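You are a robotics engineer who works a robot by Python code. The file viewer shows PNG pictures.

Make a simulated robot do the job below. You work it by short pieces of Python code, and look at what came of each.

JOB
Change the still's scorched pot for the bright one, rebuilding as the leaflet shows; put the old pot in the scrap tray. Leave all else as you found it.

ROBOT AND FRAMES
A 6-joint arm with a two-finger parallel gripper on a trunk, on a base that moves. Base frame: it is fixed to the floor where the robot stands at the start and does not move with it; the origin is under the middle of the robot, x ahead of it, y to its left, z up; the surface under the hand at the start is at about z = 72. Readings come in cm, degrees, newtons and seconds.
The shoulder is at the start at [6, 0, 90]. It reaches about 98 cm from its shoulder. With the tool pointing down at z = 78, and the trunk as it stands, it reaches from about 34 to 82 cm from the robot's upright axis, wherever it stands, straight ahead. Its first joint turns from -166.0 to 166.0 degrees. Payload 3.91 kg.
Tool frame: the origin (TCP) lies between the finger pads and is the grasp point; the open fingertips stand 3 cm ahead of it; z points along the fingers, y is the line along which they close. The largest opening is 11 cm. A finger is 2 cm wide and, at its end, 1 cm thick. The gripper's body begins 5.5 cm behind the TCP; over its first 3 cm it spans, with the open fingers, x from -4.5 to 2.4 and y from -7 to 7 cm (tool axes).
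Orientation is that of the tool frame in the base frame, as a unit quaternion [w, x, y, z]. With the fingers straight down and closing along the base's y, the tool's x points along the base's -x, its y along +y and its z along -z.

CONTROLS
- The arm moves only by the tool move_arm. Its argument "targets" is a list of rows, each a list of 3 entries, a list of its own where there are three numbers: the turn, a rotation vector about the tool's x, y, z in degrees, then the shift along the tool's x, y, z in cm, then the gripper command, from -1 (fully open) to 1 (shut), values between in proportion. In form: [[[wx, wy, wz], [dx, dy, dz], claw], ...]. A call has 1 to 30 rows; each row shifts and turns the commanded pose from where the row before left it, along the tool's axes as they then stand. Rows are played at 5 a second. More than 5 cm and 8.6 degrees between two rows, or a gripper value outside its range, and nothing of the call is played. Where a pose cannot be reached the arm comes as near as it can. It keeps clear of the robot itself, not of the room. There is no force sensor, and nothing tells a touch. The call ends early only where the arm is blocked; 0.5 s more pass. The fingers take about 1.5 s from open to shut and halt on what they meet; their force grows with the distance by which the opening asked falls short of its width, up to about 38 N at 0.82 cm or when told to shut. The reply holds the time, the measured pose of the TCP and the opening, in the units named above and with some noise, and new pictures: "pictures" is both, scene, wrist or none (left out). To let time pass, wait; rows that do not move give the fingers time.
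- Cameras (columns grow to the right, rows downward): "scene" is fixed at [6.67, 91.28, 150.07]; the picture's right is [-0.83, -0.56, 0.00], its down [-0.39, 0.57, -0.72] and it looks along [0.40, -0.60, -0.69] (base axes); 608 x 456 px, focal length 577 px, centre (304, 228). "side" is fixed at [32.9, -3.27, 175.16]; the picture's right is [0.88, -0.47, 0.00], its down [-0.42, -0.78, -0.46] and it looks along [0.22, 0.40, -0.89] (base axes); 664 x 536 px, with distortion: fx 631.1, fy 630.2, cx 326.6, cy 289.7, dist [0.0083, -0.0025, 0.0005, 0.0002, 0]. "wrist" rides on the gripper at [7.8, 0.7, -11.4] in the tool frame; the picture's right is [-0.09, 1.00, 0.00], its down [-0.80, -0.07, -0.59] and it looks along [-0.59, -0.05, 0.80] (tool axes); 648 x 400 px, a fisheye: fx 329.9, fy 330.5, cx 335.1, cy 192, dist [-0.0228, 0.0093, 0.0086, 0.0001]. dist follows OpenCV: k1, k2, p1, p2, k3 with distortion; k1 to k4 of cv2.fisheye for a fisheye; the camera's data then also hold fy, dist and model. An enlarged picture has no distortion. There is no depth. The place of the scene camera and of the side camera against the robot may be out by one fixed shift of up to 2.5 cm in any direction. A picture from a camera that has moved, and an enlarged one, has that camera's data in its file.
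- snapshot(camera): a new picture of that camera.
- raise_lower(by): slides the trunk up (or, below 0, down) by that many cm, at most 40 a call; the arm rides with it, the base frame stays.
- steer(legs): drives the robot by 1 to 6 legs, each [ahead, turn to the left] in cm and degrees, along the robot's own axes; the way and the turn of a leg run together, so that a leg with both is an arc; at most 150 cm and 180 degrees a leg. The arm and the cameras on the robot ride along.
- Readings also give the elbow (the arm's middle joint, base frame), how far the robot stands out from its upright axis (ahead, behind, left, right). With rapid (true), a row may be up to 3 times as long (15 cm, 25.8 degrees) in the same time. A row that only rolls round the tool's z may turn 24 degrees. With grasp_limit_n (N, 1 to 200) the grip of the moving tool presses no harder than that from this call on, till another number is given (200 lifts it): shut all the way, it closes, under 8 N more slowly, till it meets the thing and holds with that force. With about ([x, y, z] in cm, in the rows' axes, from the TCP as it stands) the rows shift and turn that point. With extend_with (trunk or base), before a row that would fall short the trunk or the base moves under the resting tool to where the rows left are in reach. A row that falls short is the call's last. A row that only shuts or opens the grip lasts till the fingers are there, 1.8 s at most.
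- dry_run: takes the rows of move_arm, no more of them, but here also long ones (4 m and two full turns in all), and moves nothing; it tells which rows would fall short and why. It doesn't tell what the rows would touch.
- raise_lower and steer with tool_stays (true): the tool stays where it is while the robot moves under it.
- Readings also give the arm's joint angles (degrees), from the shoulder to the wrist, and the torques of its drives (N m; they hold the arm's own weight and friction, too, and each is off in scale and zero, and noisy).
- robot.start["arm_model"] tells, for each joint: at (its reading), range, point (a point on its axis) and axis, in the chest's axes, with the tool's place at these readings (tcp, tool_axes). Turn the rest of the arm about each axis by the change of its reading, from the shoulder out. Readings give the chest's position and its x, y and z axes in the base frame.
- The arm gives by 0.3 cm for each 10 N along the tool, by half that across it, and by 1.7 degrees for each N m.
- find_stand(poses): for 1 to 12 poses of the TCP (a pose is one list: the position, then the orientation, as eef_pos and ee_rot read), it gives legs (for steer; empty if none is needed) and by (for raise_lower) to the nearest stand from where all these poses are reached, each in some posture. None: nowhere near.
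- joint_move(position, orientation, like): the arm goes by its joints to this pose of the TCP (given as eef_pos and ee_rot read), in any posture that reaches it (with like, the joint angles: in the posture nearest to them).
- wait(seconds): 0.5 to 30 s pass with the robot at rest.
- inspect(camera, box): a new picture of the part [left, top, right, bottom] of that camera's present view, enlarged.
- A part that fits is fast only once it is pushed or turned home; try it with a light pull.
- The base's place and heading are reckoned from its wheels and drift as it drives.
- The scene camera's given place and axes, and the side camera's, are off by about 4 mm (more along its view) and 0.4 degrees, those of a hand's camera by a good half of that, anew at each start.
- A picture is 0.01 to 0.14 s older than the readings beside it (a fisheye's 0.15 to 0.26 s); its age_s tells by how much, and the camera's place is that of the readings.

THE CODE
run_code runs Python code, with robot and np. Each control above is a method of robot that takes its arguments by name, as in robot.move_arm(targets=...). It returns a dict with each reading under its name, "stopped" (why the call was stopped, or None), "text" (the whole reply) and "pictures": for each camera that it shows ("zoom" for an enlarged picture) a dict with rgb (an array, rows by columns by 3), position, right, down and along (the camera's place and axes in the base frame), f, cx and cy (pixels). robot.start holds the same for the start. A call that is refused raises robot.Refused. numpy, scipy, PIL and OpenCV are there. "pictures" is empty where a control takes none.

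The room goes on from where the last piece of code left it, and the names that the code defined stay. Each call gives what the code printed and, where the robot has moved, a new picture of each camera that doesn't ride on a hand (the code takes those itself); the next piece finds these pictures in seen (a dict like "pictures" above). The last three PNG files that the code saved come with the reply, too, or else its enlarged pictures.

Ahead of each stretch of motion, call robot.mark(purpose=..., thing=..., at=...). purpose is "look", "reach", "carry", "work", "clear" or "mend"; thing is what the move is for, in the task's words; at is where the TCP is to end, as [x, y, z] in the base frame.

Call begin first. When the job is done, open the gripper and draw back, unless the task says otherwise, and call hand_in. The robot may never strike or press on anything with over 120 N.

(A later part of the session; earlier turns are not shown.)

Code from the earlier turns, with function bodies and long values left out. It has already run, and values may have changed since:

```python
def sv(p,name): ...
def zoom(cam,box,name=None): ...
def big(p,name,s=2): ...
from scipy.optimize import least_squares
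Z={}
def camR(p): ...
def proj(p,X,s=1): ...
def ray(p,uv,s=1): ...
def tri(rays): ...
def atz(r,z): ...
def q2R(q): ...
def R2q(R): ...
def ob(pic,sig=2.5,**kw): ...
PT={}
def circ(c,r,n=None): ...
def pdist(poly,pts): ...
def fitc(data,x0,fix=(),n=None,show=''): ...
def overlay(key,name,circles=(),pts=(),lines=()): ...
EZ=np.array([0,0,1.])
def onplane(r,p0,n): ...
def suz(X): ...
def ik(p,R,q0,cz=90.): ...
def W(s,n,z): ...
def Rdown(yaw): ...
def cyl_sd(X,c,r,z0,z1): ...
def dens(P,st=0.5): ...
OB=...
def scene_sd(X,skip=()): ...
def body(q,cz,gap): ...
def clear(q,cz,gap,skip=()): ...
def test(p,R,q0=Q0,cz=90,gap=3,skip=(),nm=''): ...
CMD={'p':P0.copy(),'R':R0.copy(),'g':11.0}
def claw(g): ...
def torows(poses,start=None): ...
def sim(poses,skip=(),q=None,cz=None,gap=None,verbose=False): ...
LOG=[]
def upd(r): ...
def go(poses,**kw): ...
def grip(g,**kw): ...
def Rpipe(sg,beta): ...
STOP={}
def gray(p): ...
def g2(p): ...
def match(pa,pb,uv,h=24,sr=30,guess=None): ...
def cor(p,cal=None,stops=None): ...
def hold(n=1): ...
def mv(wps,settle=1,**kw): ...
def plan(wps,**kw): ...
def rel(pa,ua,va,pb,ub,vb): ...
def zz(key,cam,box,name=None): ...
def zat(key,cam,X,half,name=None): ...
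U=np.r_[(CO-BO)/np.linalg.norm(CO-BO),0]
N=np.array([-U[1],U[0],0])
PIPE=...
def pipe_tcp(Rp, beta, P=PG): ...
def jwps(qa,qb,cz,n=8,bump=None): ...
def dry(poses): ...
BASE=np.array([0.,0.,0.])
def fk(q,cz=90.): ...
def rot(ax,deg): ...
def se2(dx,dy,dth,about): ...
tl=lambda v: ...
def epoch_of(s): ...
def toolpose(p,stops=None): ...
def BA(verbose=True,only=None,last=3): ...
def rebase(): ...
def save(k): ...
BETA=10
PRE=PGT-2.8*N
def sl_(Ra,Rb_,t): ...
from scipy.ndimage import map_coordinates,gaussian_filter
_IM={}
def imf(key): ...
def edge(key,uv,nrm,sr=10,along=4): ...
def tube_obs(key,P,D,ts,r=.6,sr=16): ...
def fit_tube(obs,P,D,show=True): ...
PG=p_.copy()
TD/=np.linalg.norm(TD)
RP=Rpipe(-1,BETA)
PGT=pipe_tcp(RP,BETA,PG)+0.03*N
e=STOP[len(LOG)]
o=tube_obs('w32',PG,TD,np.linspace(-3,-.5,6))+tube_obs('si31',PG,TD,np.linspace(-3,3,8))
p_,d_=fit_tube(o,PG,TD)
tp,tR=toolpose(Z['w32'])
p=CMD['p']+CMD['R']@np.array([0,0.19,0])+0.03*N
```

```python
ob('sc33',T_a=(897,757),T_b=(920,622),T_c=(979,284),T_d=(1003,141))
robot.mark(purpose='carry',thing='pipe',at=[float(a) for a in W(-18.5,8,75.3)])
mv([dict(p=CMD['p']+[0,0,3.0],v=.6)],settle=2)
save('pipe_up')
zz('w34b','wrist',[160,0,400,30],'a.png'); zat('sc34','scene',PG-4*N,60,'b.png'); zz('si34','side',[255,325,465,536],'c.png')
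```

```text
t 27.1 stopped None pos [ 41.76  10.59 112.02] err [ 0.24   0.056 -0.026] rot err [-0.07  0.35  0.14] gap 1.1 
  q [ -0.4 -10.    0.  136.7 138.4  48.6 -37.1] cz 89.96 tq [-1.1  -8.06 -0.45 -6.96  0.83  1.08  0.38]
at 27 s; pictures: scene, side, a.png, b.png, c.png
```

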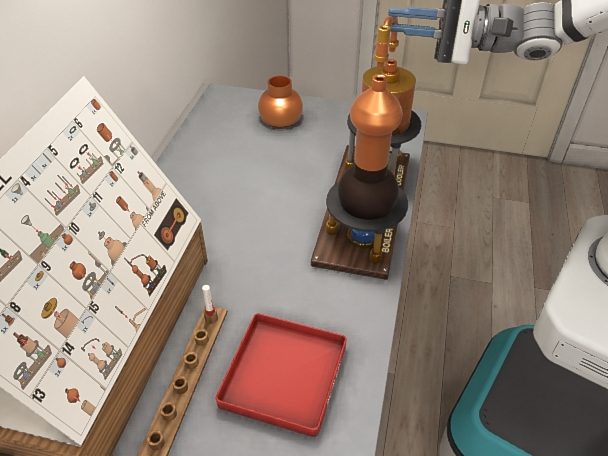

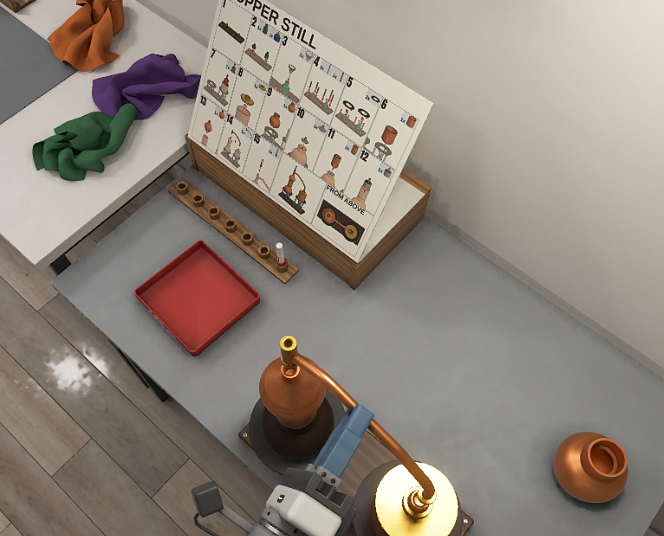

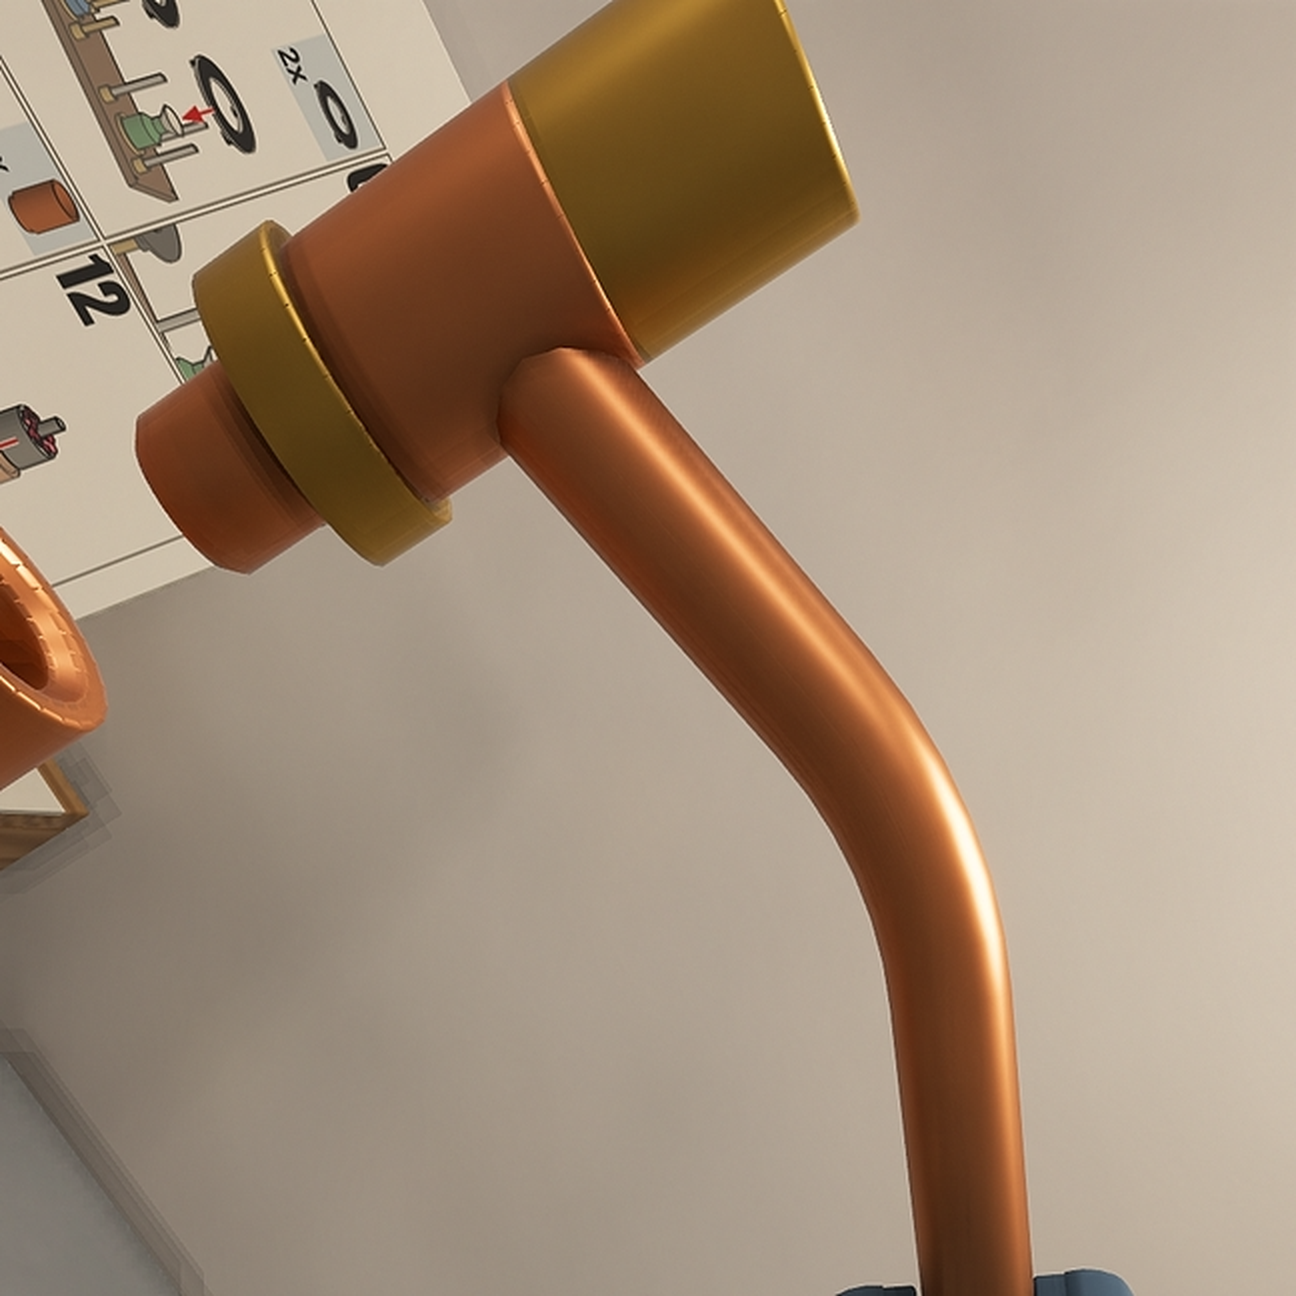

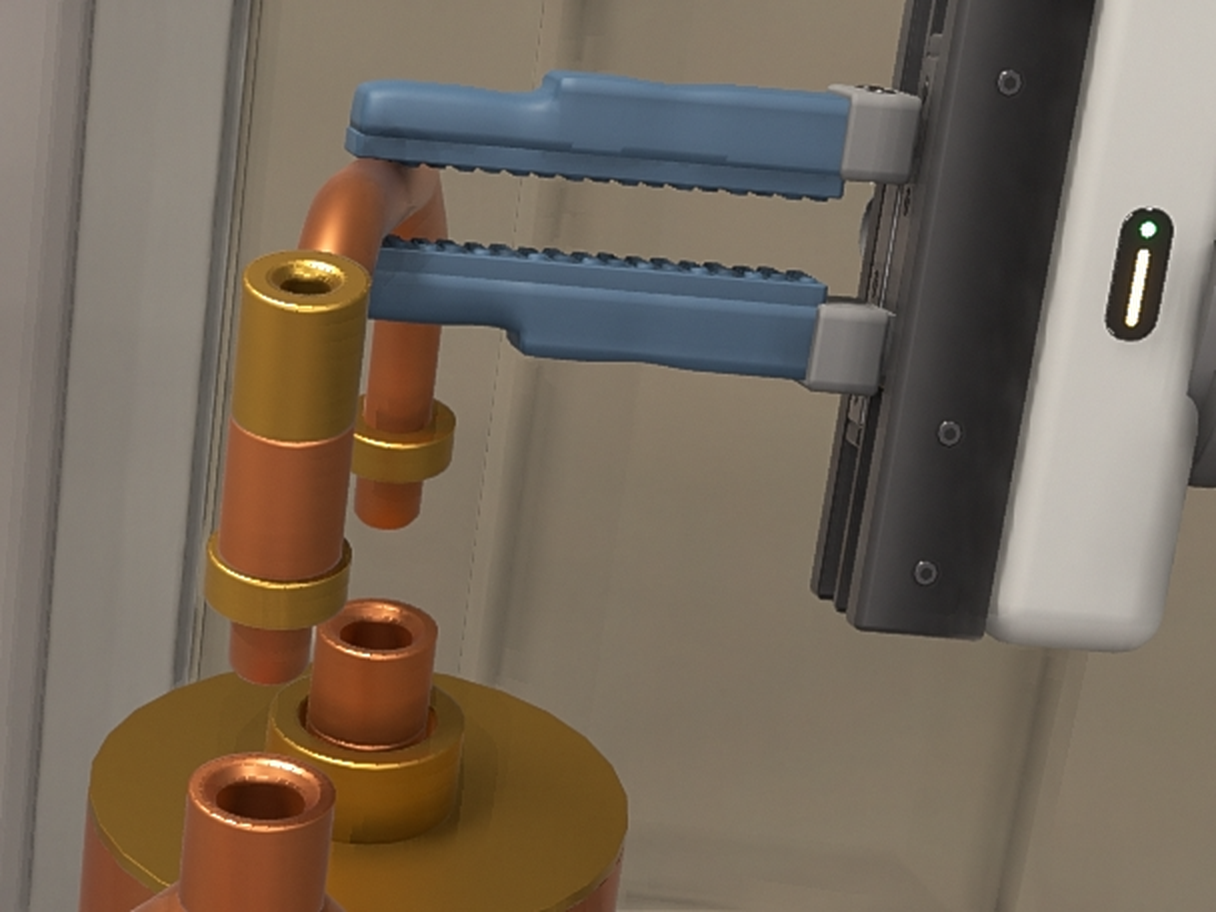

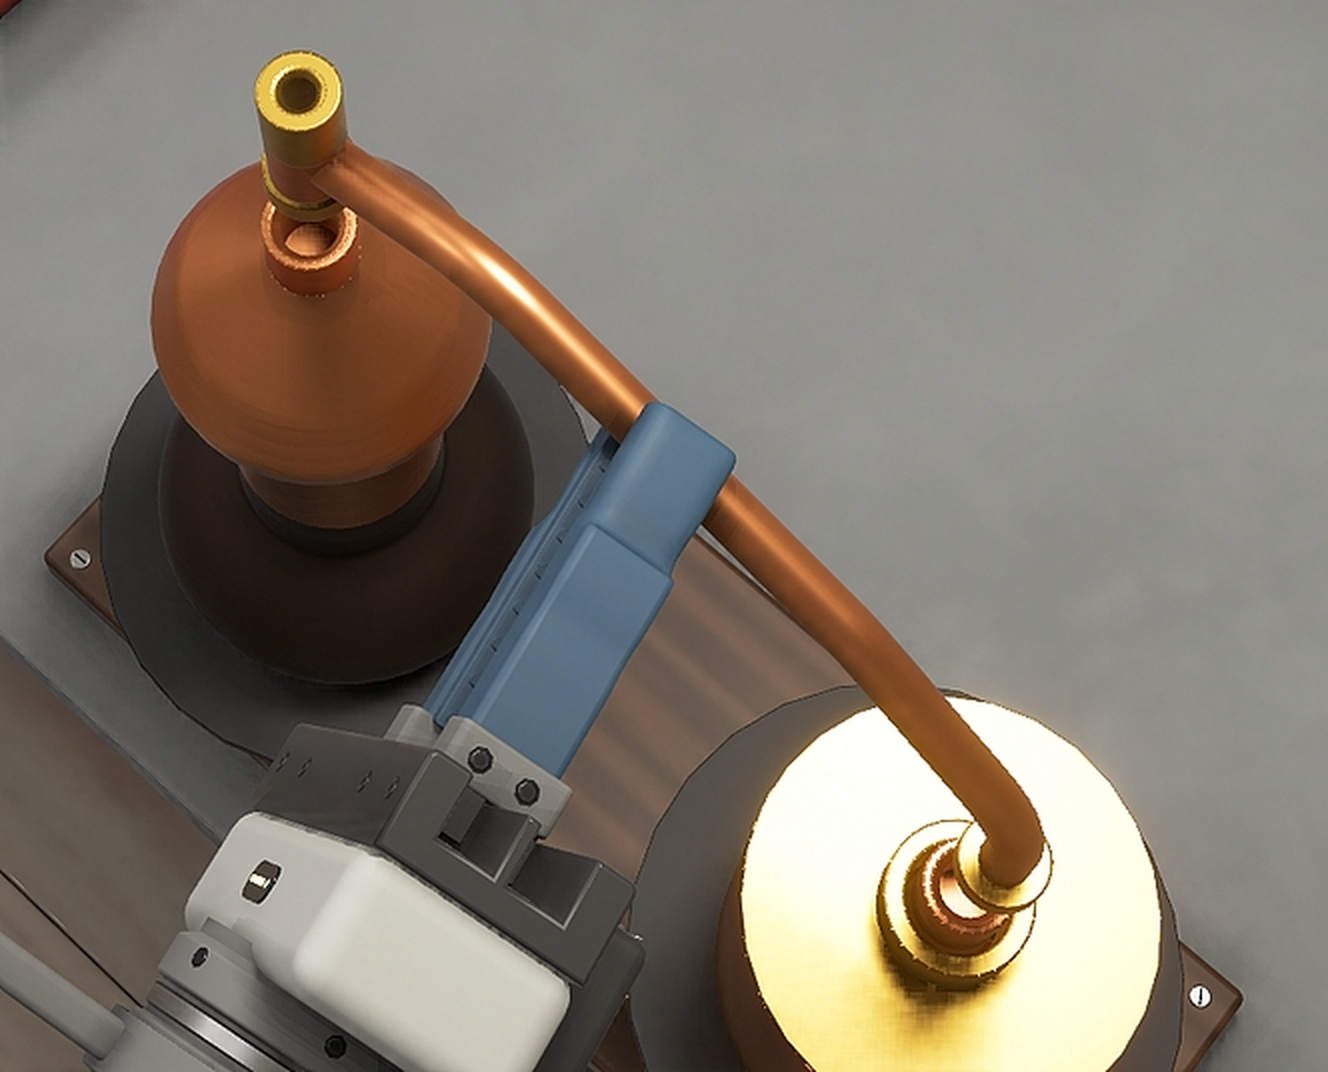

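```python
ob('sc34',T_a=(925,572),T_b=(949,432),T_c=(1009,81),CN=(376,628),HN=(262,792)); ob('si34',3,CN=(964,894),HN=(309,235),A=(80,558),D=(1200,996),T_d=(394,789),T_c=(364,782),T_b=(304,767),T_a=(285,763))
ob('sc20',3,RKb=(845,557)); ob('si20',3,RKb=(713,865))
SPD=np.array([.07]*3+[.2]*3)
BA(only=['BH','BX','RK1','RKb','A','B','S0','CN','HN']); rebase(); print(BASE)
tp,tR=toolpose(Z['w33'])
# pipe model in its own (installed) frame: spheres
def pipe_spheres():
    X=[x for x in dens(np.array([W(s,0,z) for s,z in PIPE])+[0,0,.07],.8)];r=[.6]*len(X)
    for z,rr,s in [(106.8,.6,0),(107.8,1.05,0),(109,.9,0),(110.3,.9,0),(111.6,.95,0),(100,1.05,19.96),(99,.6,19.96)]: X.append(W(s,0,z));r.append(rr)
    return np.array(X),np.array(r)
PX,PR=pipe_spheres(); PIPE_T=(tp.copy(),tR.copy())
HELD=[(PX-tp)@tR,PR]
print('tube in tool',tR.T@(PG-tp))
_body=body
def body(q,cz,gap):
    X,r,nm=_body(q,cz,gap)
    if HELD:
        P,R,_=fk(q,cz); X=np.r_[X,P+HELD[0]@R.T]; r=np.r_[r,HELD[1]]; nm=nm+['held']*len(HELD[1])
    return X,r,nm
del OB['pipe']
def laypose(a,b,h,at):
    m=-b*U+N-a*EZ; m/=np.linalg.norm(m); t=TD-(TD@m)*m; t/=np.linalg.norm(t)
    Rm=np.c_[N,-EZ,np.cross(N,-EZ)]@np.c_[t,m,np.cross(t,m)].T
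    return at+[0,0,h]+Rm@(PIPE_T[0]-PG),Rm@PIPE_T[1],Rm
T=71.88
LP,LR,LM=laypose(-.024,-.0094,.887,W(-18.5,8,T)); print(LP,LR)
print('extent',[ (suz(LP+HELD[0]@LR.T if False else x)).round(1) for x in (LP+HELD[0]@LR.T)[[0,-1,-3,-7]]])
Ra=CMD['R']
wps=[dict(p=CMD['p']+[0,0,7]-1*U,R=sl_(Ra,LR,.05),b=4,v=3),dict(p=W(-6,0,122),R=sl_(Ra,LR,.40),b=10),dict(p=W(-19,5,106),R=sl_(Ra,LR,.80),b=10),dict(p=LP+[0,0,11]-U,R=LR,b=6),dict(p=LP+[0,0,.8],v=2.5)]
pl=plan(wps); sim(pl,verbose=True,gap=1.2); print(dry(pl))
```

```text
cost 42.2 {'scene': array([-0.119,  0.318,  0.484,  0.278, -0.075,  0.233]), 'side': array([-0.054,  0.162, -0.371,  0.311, -0.214,  0.022]), 'wrist': array([-0.333, -0.077,  0.508, -0.026,  0.17 ,  0.256]), 'shift': array([-0.812,  0.615,  1.34 ])}
 stop 12 [-0.064  0.017 -0.075  0.004 -0.038 -0.014]
 stop 13 [-0.031  0.013 -0.048 -0.007  0.001  0.001]
 stop 14 [ 0.101 -0.026  0.043 -0.07   0.089  0.068]
 stop ('E', 10) [-0.002  0.031  0.    -0.    -0.    -0.009]
A [32.632 26.138 73.728] [0.069 0.067 0.081]
B [44.473 30.648 73.729] [0.06  0.052 0.079]
BH [ 40.196  21.09  112.279] [0.05  0.059 0.051]
BX [61.788 41.606 71.783] [0.069 0.054 0.088]
CN [47.22   2.412 99.732] [0.08  0.087 0.086]
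HN [ 40.182  20.995 107.396] [0.059 0.069 0.06 ]
RK1 [51.045 48.746 72.524] [0.052 0.046 0.083]
RKb [51.018 48.75  71.921] [0.062 0.057 0.091]
S0 [51.955 51.743 74.627] [0.053 0.047 0.079]
res si34 CN [ 4.017 -4.321]
[-10.623   0.167   0.148]
tube in tool [ 0.015 -0.142  2.592]
[41.436 41.616 75.313] [[-0.922 -0.357 -0.153]
 [-0.347  0.934 -0.086]
 [ 0.174 -0.026 -0.984]]
extent [array([-15.5,  -1.4,  72.8]), array([-12.7,  21. ,  72.9]), array([-17.4,  -2.1,  72.8]), array([-12.9,  -0.4,  72.9])]
0 [ 41.5  10.7 112.9] [  0. -11.   0. 136. 137.  48. -36.] [(2.5, 'cooler', 'held'), (2.6, 'head', 'held')]
1 [ 41.4  10.9 114.8] [  0. -13.   0. 133. 131.  45. -31.] [(4.3, 'head', 'held'), (4.6, 'cooler', 'held')]
2 [ 41.2  11.6 117.4] [  0. -14.   0. 130. 122.  42. -23.] [(6.4, 'head', 'held'), (7.4, 'cooler', 'held')]
3 [ 40.9  13.  119. ] [ -1. -15.   0. 126. 112.  40. -15.] [(7.5, 'head', 'held'), (9.5, 'cooler', 'held')]
4 [ 40.4  15.  119.7] [ -3. -15.   0. 122. 101.  39.  -8.] [(8.1, 'head', 'held'), (11.1, 'cooler', 'held')]
5 [ 40.   17.4 120.2] [ -5. -14.   0. 118.  89.  39.   0.] [(8.8, 'head', 'held'), (12.8, 'cooler', 'held')]
6 [ 39.5  19.7 120.6] [ -8. -13.   0. 114.  77.  40.   9.] [(9.9, 'head', 'held'), (14.8, 'cooler', 'held')]
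7 [ 39.1  22.  120.8] [-12. -12.   0. 110.  67.  42.  16.] [(10.9, 'head', 'held'), (16.1, 'column', 'held')]
8 [ 38.7  24.2 120.6] [-15. -10.   0. 106.  58.  44.  21.] [(10.8, 'head', 'held'), (16.2, 'column', 'held')]
9 [ 38.4  26.2 120.1] [-18.  -7.   0. 102.  50.  47.  25.] [(10.2, 'head', 'held'), (16.1, 'column', 'held')]
10 [ 38.2  28.4 119. ] [-21.  -4.   0.  98.  43.  51.  28.] [(9.6, 'head', 'held'), (15.5, 'column', 'held')]
11 [ 38.1  30.5 117.5] [-24.  -1.   0.  94.  37.  55.  30.] [(9.2, 'head', 'body'), (14.8, 'column', 'held')]
12 [ 38.1  32.4 115.4] [-27.   3.   0.  91.  33.  58.  30.] [(8.0, 'head', 'body'), (13.9, 'column', 'held')]
13 [ 38.1  34.3 113.3] [-30.   7.   0.  88.  28.  62.  31.] [(7.2, 'head', 'body'), (13.4, 'column', 'held')]
14 [ 38.1  36.1 111. ] [-32.  11.   0.  85.  24.  65.  31.] [(7.0, 'head', 'body'), (13.3, 'column', 'held')]
15 [ 38.2  37.6 108.7] [-34.  15.   0.  82.  21.  68.  30.] [(7.4, 'head', 'body'), (12.5, 'column', 'body')]
16 [ 38.4  38.9 106.3] [-36.  18.   0.  79.  18.  71.  29.] [(7.3, 'head', 'body'), (11.7, 'column', 'body')]
17 [ 38.6  40.  103.5] [-38.  22.   0.  77.  15.  73.  28.] [(7.1, 'head', 'body'), (10.9, 'column', 'body')]
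18 [ 39.  41. 100.] [-39.  27.   0.  75.  12.  75.  27.] [(7.3, 'head', 'body'), (10.1, 'column', 'body')]
19 [39.6 41.6 96.3] [-40.  31.   0.  73.   9.  76.  25.] [(8.0, 'head', 'body'), (9.9, 'column', 'body')]
20 [40.1 42.  92.5] [-41.  35.   0.  72.   7.  77.  23.] [(9.0, 'head', 'body'), (9.0, 'ring', 'held')]
21 [40.7 42.3 88.8] [-41.  40.   0.  71.   4.  77.  22.] [(6.6, 'leaflet', 'held'), (6.9, 'ring', 'held')]
22 [41.  42.3 86. ] [-42.  42.   0.  71.   3.  76.  21.] [(5.3, 'leaflet', 'held'), (6.1, 'ring', 'held')]
23 [41.1 42.2 83.6] [-42.  44.   0.  71.   2.  74.  20.] [(5.1, 'leaflet', 'held'), (5.8, 'ring', 'held')]
24 [41.3 42.1 81.1] [-42.  46.   0.  72.   2.  72.  20.] [(5.1, 'leaflet', 'held'), (5.6, 'ring', 'held')]
25 [41.3 41.9 78.7] [-41.  47.   0.  74.   2.  69.  20.] [(3.4, 'table', 'held'), (5.1, 'leaflet', 'held')]
26 [41.4 41.7 76.9] [-41.  48.   0.  75.   2.  67.  19.] [(1.5, 'table', 'held'), (5.1, 'head', 'fore')]
27 [41.4 41.6 76.1] [-41.  49.   0.  75.   2.  66.  19.] [(0.8, 'table', 'held'), (4.9, 'head', 'fore')]
28 rows; q min [-42. -15.   0.  71.   2.  39. -37.] max [  0.  49.   0. 137. 138.  77.  31.] max dq [ 3.  5.  0.  4. 12.  4.  8.] end [-41.  49.   0.  75.   2.  66.  19.]
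   [(0.8, 'table', 'held', 27), (2.5, 'cooler', 'held', 0), (2.6, 'head', 'held', 0), (5.1, 'leaflet', 'held', 23), (5.1, 'ring', 'held', 26)]
every row is in reach
at 27 s; pictures: scene, side
```

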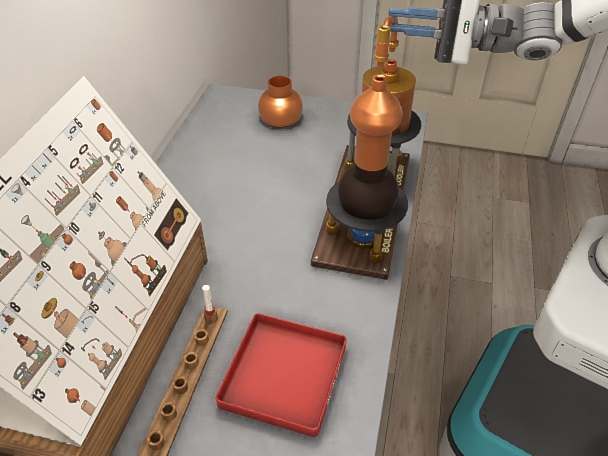

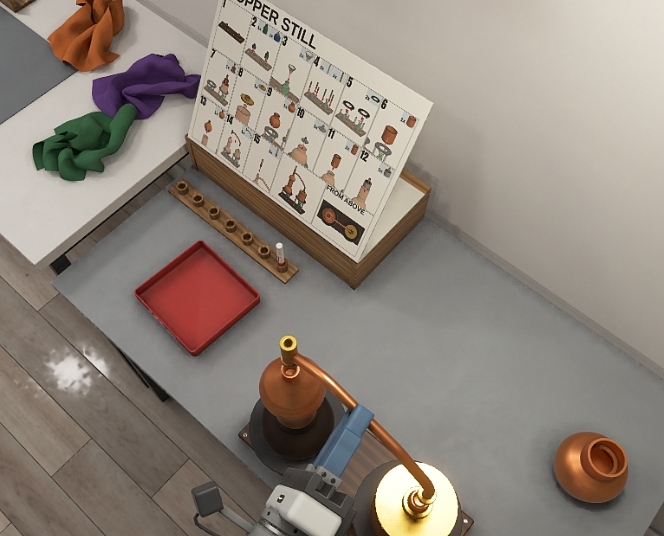

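```python
T=71.92; LP,LR,LM=laypose(-.024,-.0094,.887,W(-18.5,8,T))
wps[-1]['p']=LP+[0,0,.8]
pl=plan(wps); go(pl+[pl[-1]]*2)
zz('w35b','wrist',[160,0,400,30],'a.png'); zat('sc35','scene',W(-16,9,74),100,'b.png'); zat('si35','side',W(-16,12,74),80,'c.png')
print(proj(cor(Z['sc35']),[tl(PT[f]) for f in ['T_a','T_b','T_c','T_d']],2).round(0).tolist())
```

```text
t 33.2 stopped None pos [41.45 41.68 76.28] err [0.014 0.064 0.127] rot err [ 0.03  0.07 -0.08] gap 1.1 
  q [-41.4  48.5   0.   74.9   2.5  66.5  19.6] cz 89.96 tq [ -0.78 -36.92  -0.21  -5.74  -0.1    0.37   0.33]
[[684.0, 212.0], [667.0, 268.0], [622.0, 411.0], [602.0, 474.0]]
at 33 s; pictures: scene, side, a.png, b.png, c.png
```

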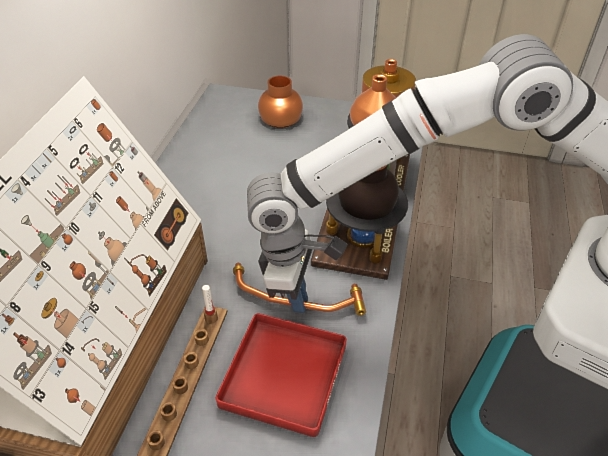

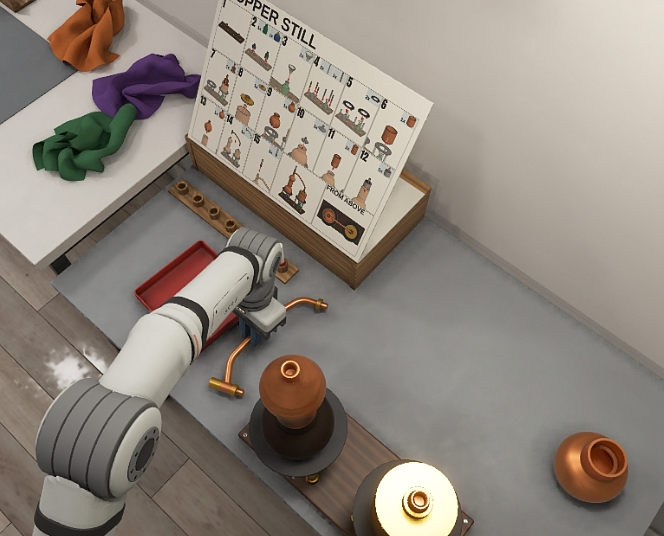

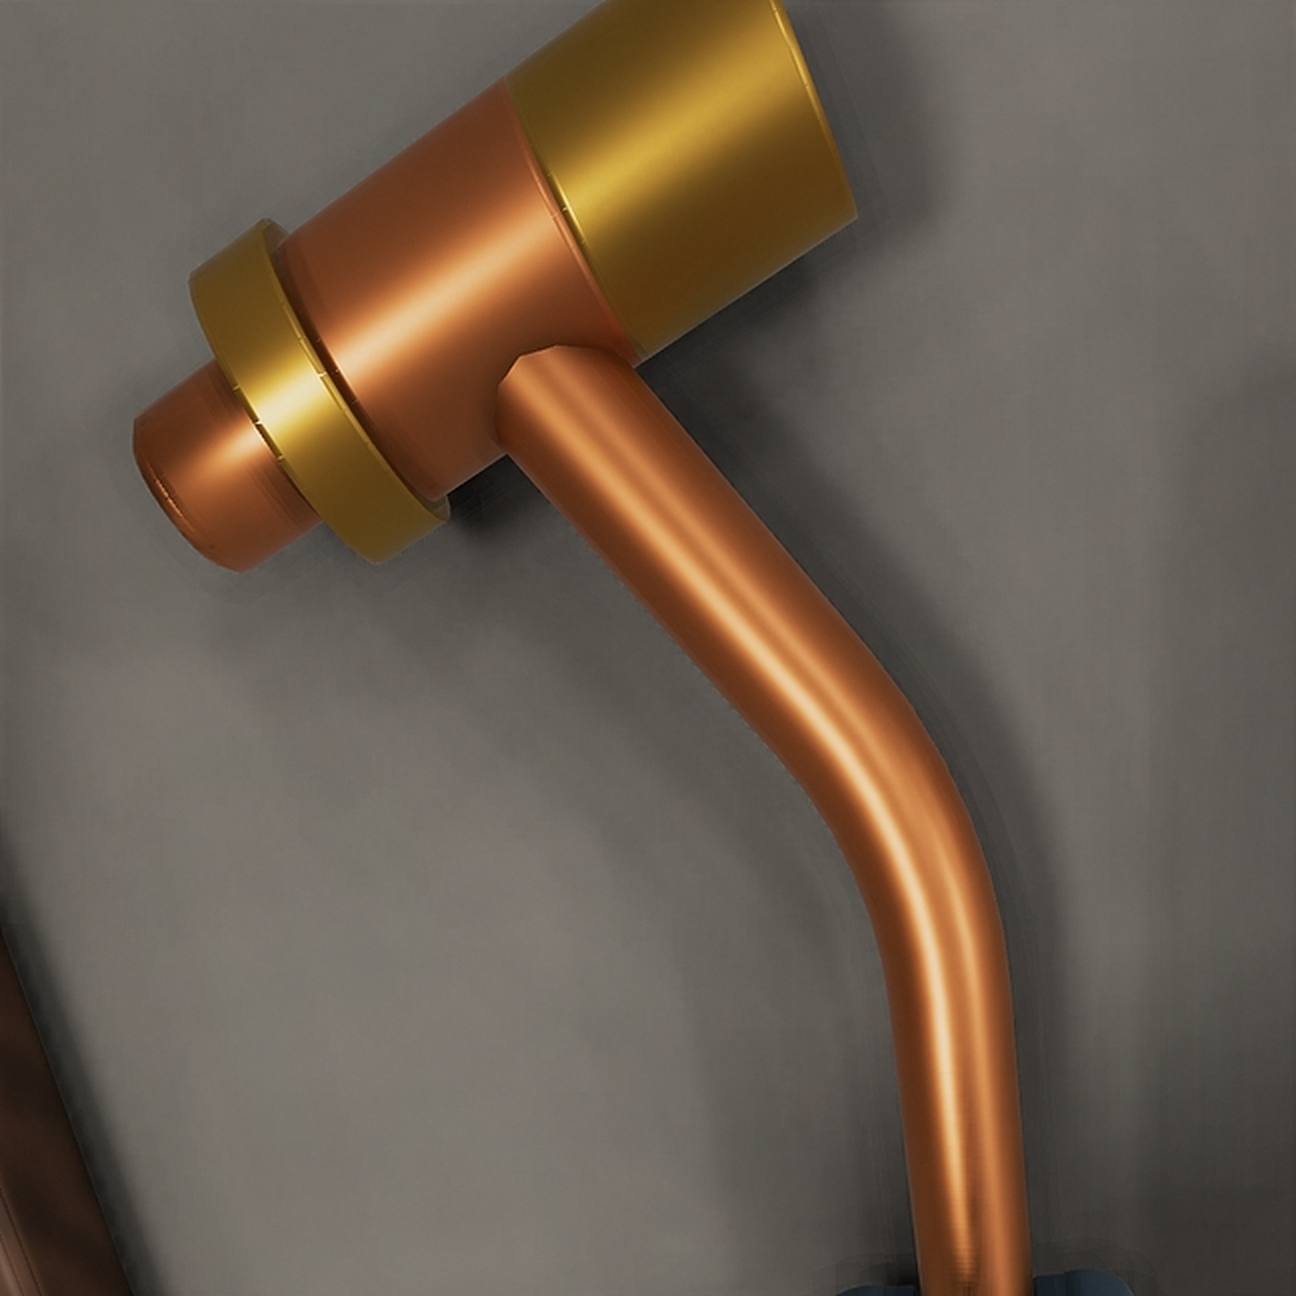

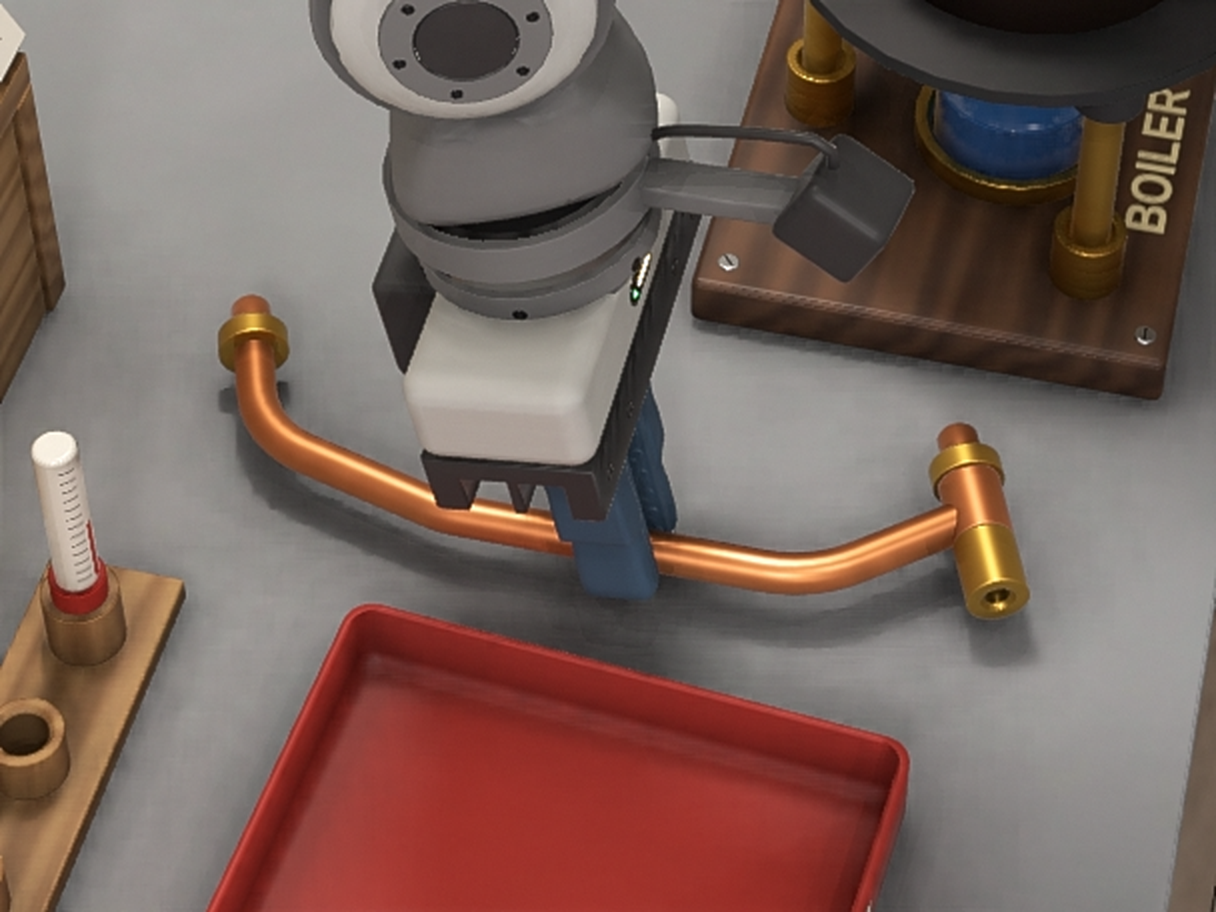

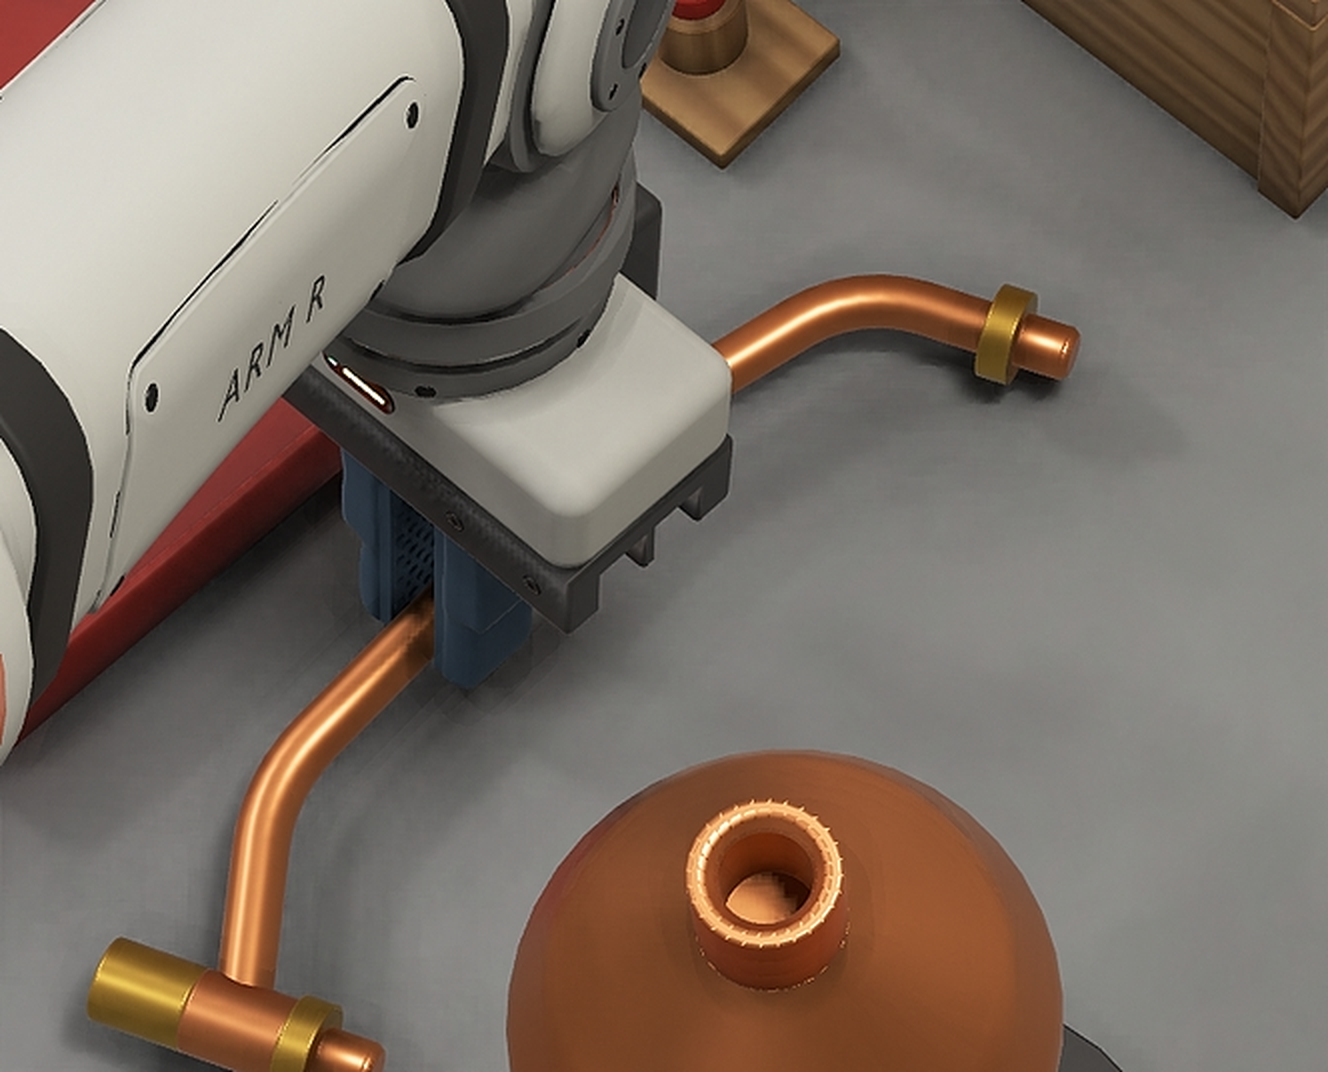

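```python
ob('sc35',3,T_d=(612,470),T_c=(631,409),A=(1146,335),B=(728,262)); ob('si35',3,T_a=(532,583),T_b=(455,520),HN=(765,874),BX=(1295,218))
BA(only=['RKb','BX','HN']); rebase()
for nm,a,b in [('cool collar',(253,340),(1006,334)),('T collar',(967,473),(306,1040)),('brass top',(997,598),(107,978))]:
    X,e=tri([ray(cor(Z['sc35']),a,2),ray(cor(Z['si35']),b,2)]); print(nm,suz(X),X[2]-T,e)
tp,tR=toolpose(Z['w35b'])
for X in [W(19.96,0,100.1),W(0,0,107.8),W(0,0,112.3)]: print(suz(tp+tR@(PIPE_T[1].T@(X-PIPE_T[0])))-[0,0,T])
```

```text
cost 48.3 {'scene': array([-0.137,  0.339,  0.5  ,  0.265, -0.04 ,  0.216]), 'side': array([-0.058,  0.142, -0.333,  0.288, -0.235,  0.037]), 'wrist': array([-0.322, -0.084,  0.514,  0.011,  0.149,  0.254]), 'shift': array([-0.859,  0.599,  1.33 ])}
 stop 13 [-0.021  0.02  -0.054 -0.006 -0.006 -0.004]
 stop 14 [ 0.106 -0.017  0.04  -0.066  0.081  0.058]
 stop 15 [-0.075 -0.083  0.02   0.096 -0.061  0.029]
 stop ('E', 10) [-0.008 -0.076 -0.     0.     0.     0.046]
BX [61.8   41.624 71.799] [0.065 0.053 0.083]
HN [ 40.153  21.08  107.453] [0.05  0.049 0.052]
RKb [51.037 48.758 71.908] [0.062 0.056 0.089]
res si34 CN [ 4.182 -4.499]
res si34 HN [ 0.369 -7.738]
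cool collar [-13.844  20.426  73.778] 1.858417019766847 [0.025042711698000014, 0.025042711698016414]
T collar [-13.998  -0.974  73.918] 1.9983897566410889 [0.07365677066331977, 0.07365677066331677]
brass top [-18.056  -2.601  73.698] 1.7783229684803388 [0.0017912827141911803, 0.0017912827141969053]
[-13.717  20.506   1.831]
[-13.77   -0.888   1.8  ]
[-17.971  -2.497   1.695]
at 33 s; pictures: none, as the robot has not moved
```

```python
mv([dict(p=CMD['p']+[0,0,-.88],v=.4)],settle=0)
save('pipe_down')
zz('w36b','wrist',[160,0,400,30])
robot.mark(purpose='clear',thing='pipe',at=[float(a) for a in CMD['p']+[0,0,8]])
go([(CMD['p'],CMD['R'],2.6)]*3); HELD.clear()
zz('w37b','wrist',[160,0,400,30],'a.png'); zat('sc37','scene',W(-16,9,74),100,'b.png'); zat('si37','side',W(-16,12,74),80,'c.png')
```

```text
t 34.1 stopped None pos [41.5  41.67 75.47] err [0.105 0.088 0.197] rot err [-0.06 -0.06 -0.11] gap 1.1 
  q [-41.4  49.2   0.   75.    2.4  65.7  19.7] cz 89.97 tq [ -1.57 -33.76  -0.03  -5.82  -0.02   0.34   0.35]
t 35.3 stopped None pos [41.54 41.59 75.38] err [0.145 0.008 0.107] rot err [-0.14 -0.06  0.37] gap 2.6 
  q [-41.4  49.3   0.   74.9   2.2  65.6  19.4] cz 89.96 tq [ -1.07 -35.83  -0.45  -5.52  -0.09   0.35   0.38]
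at 35 s; pictures: scene, side, a.png, b.png, c.png
```

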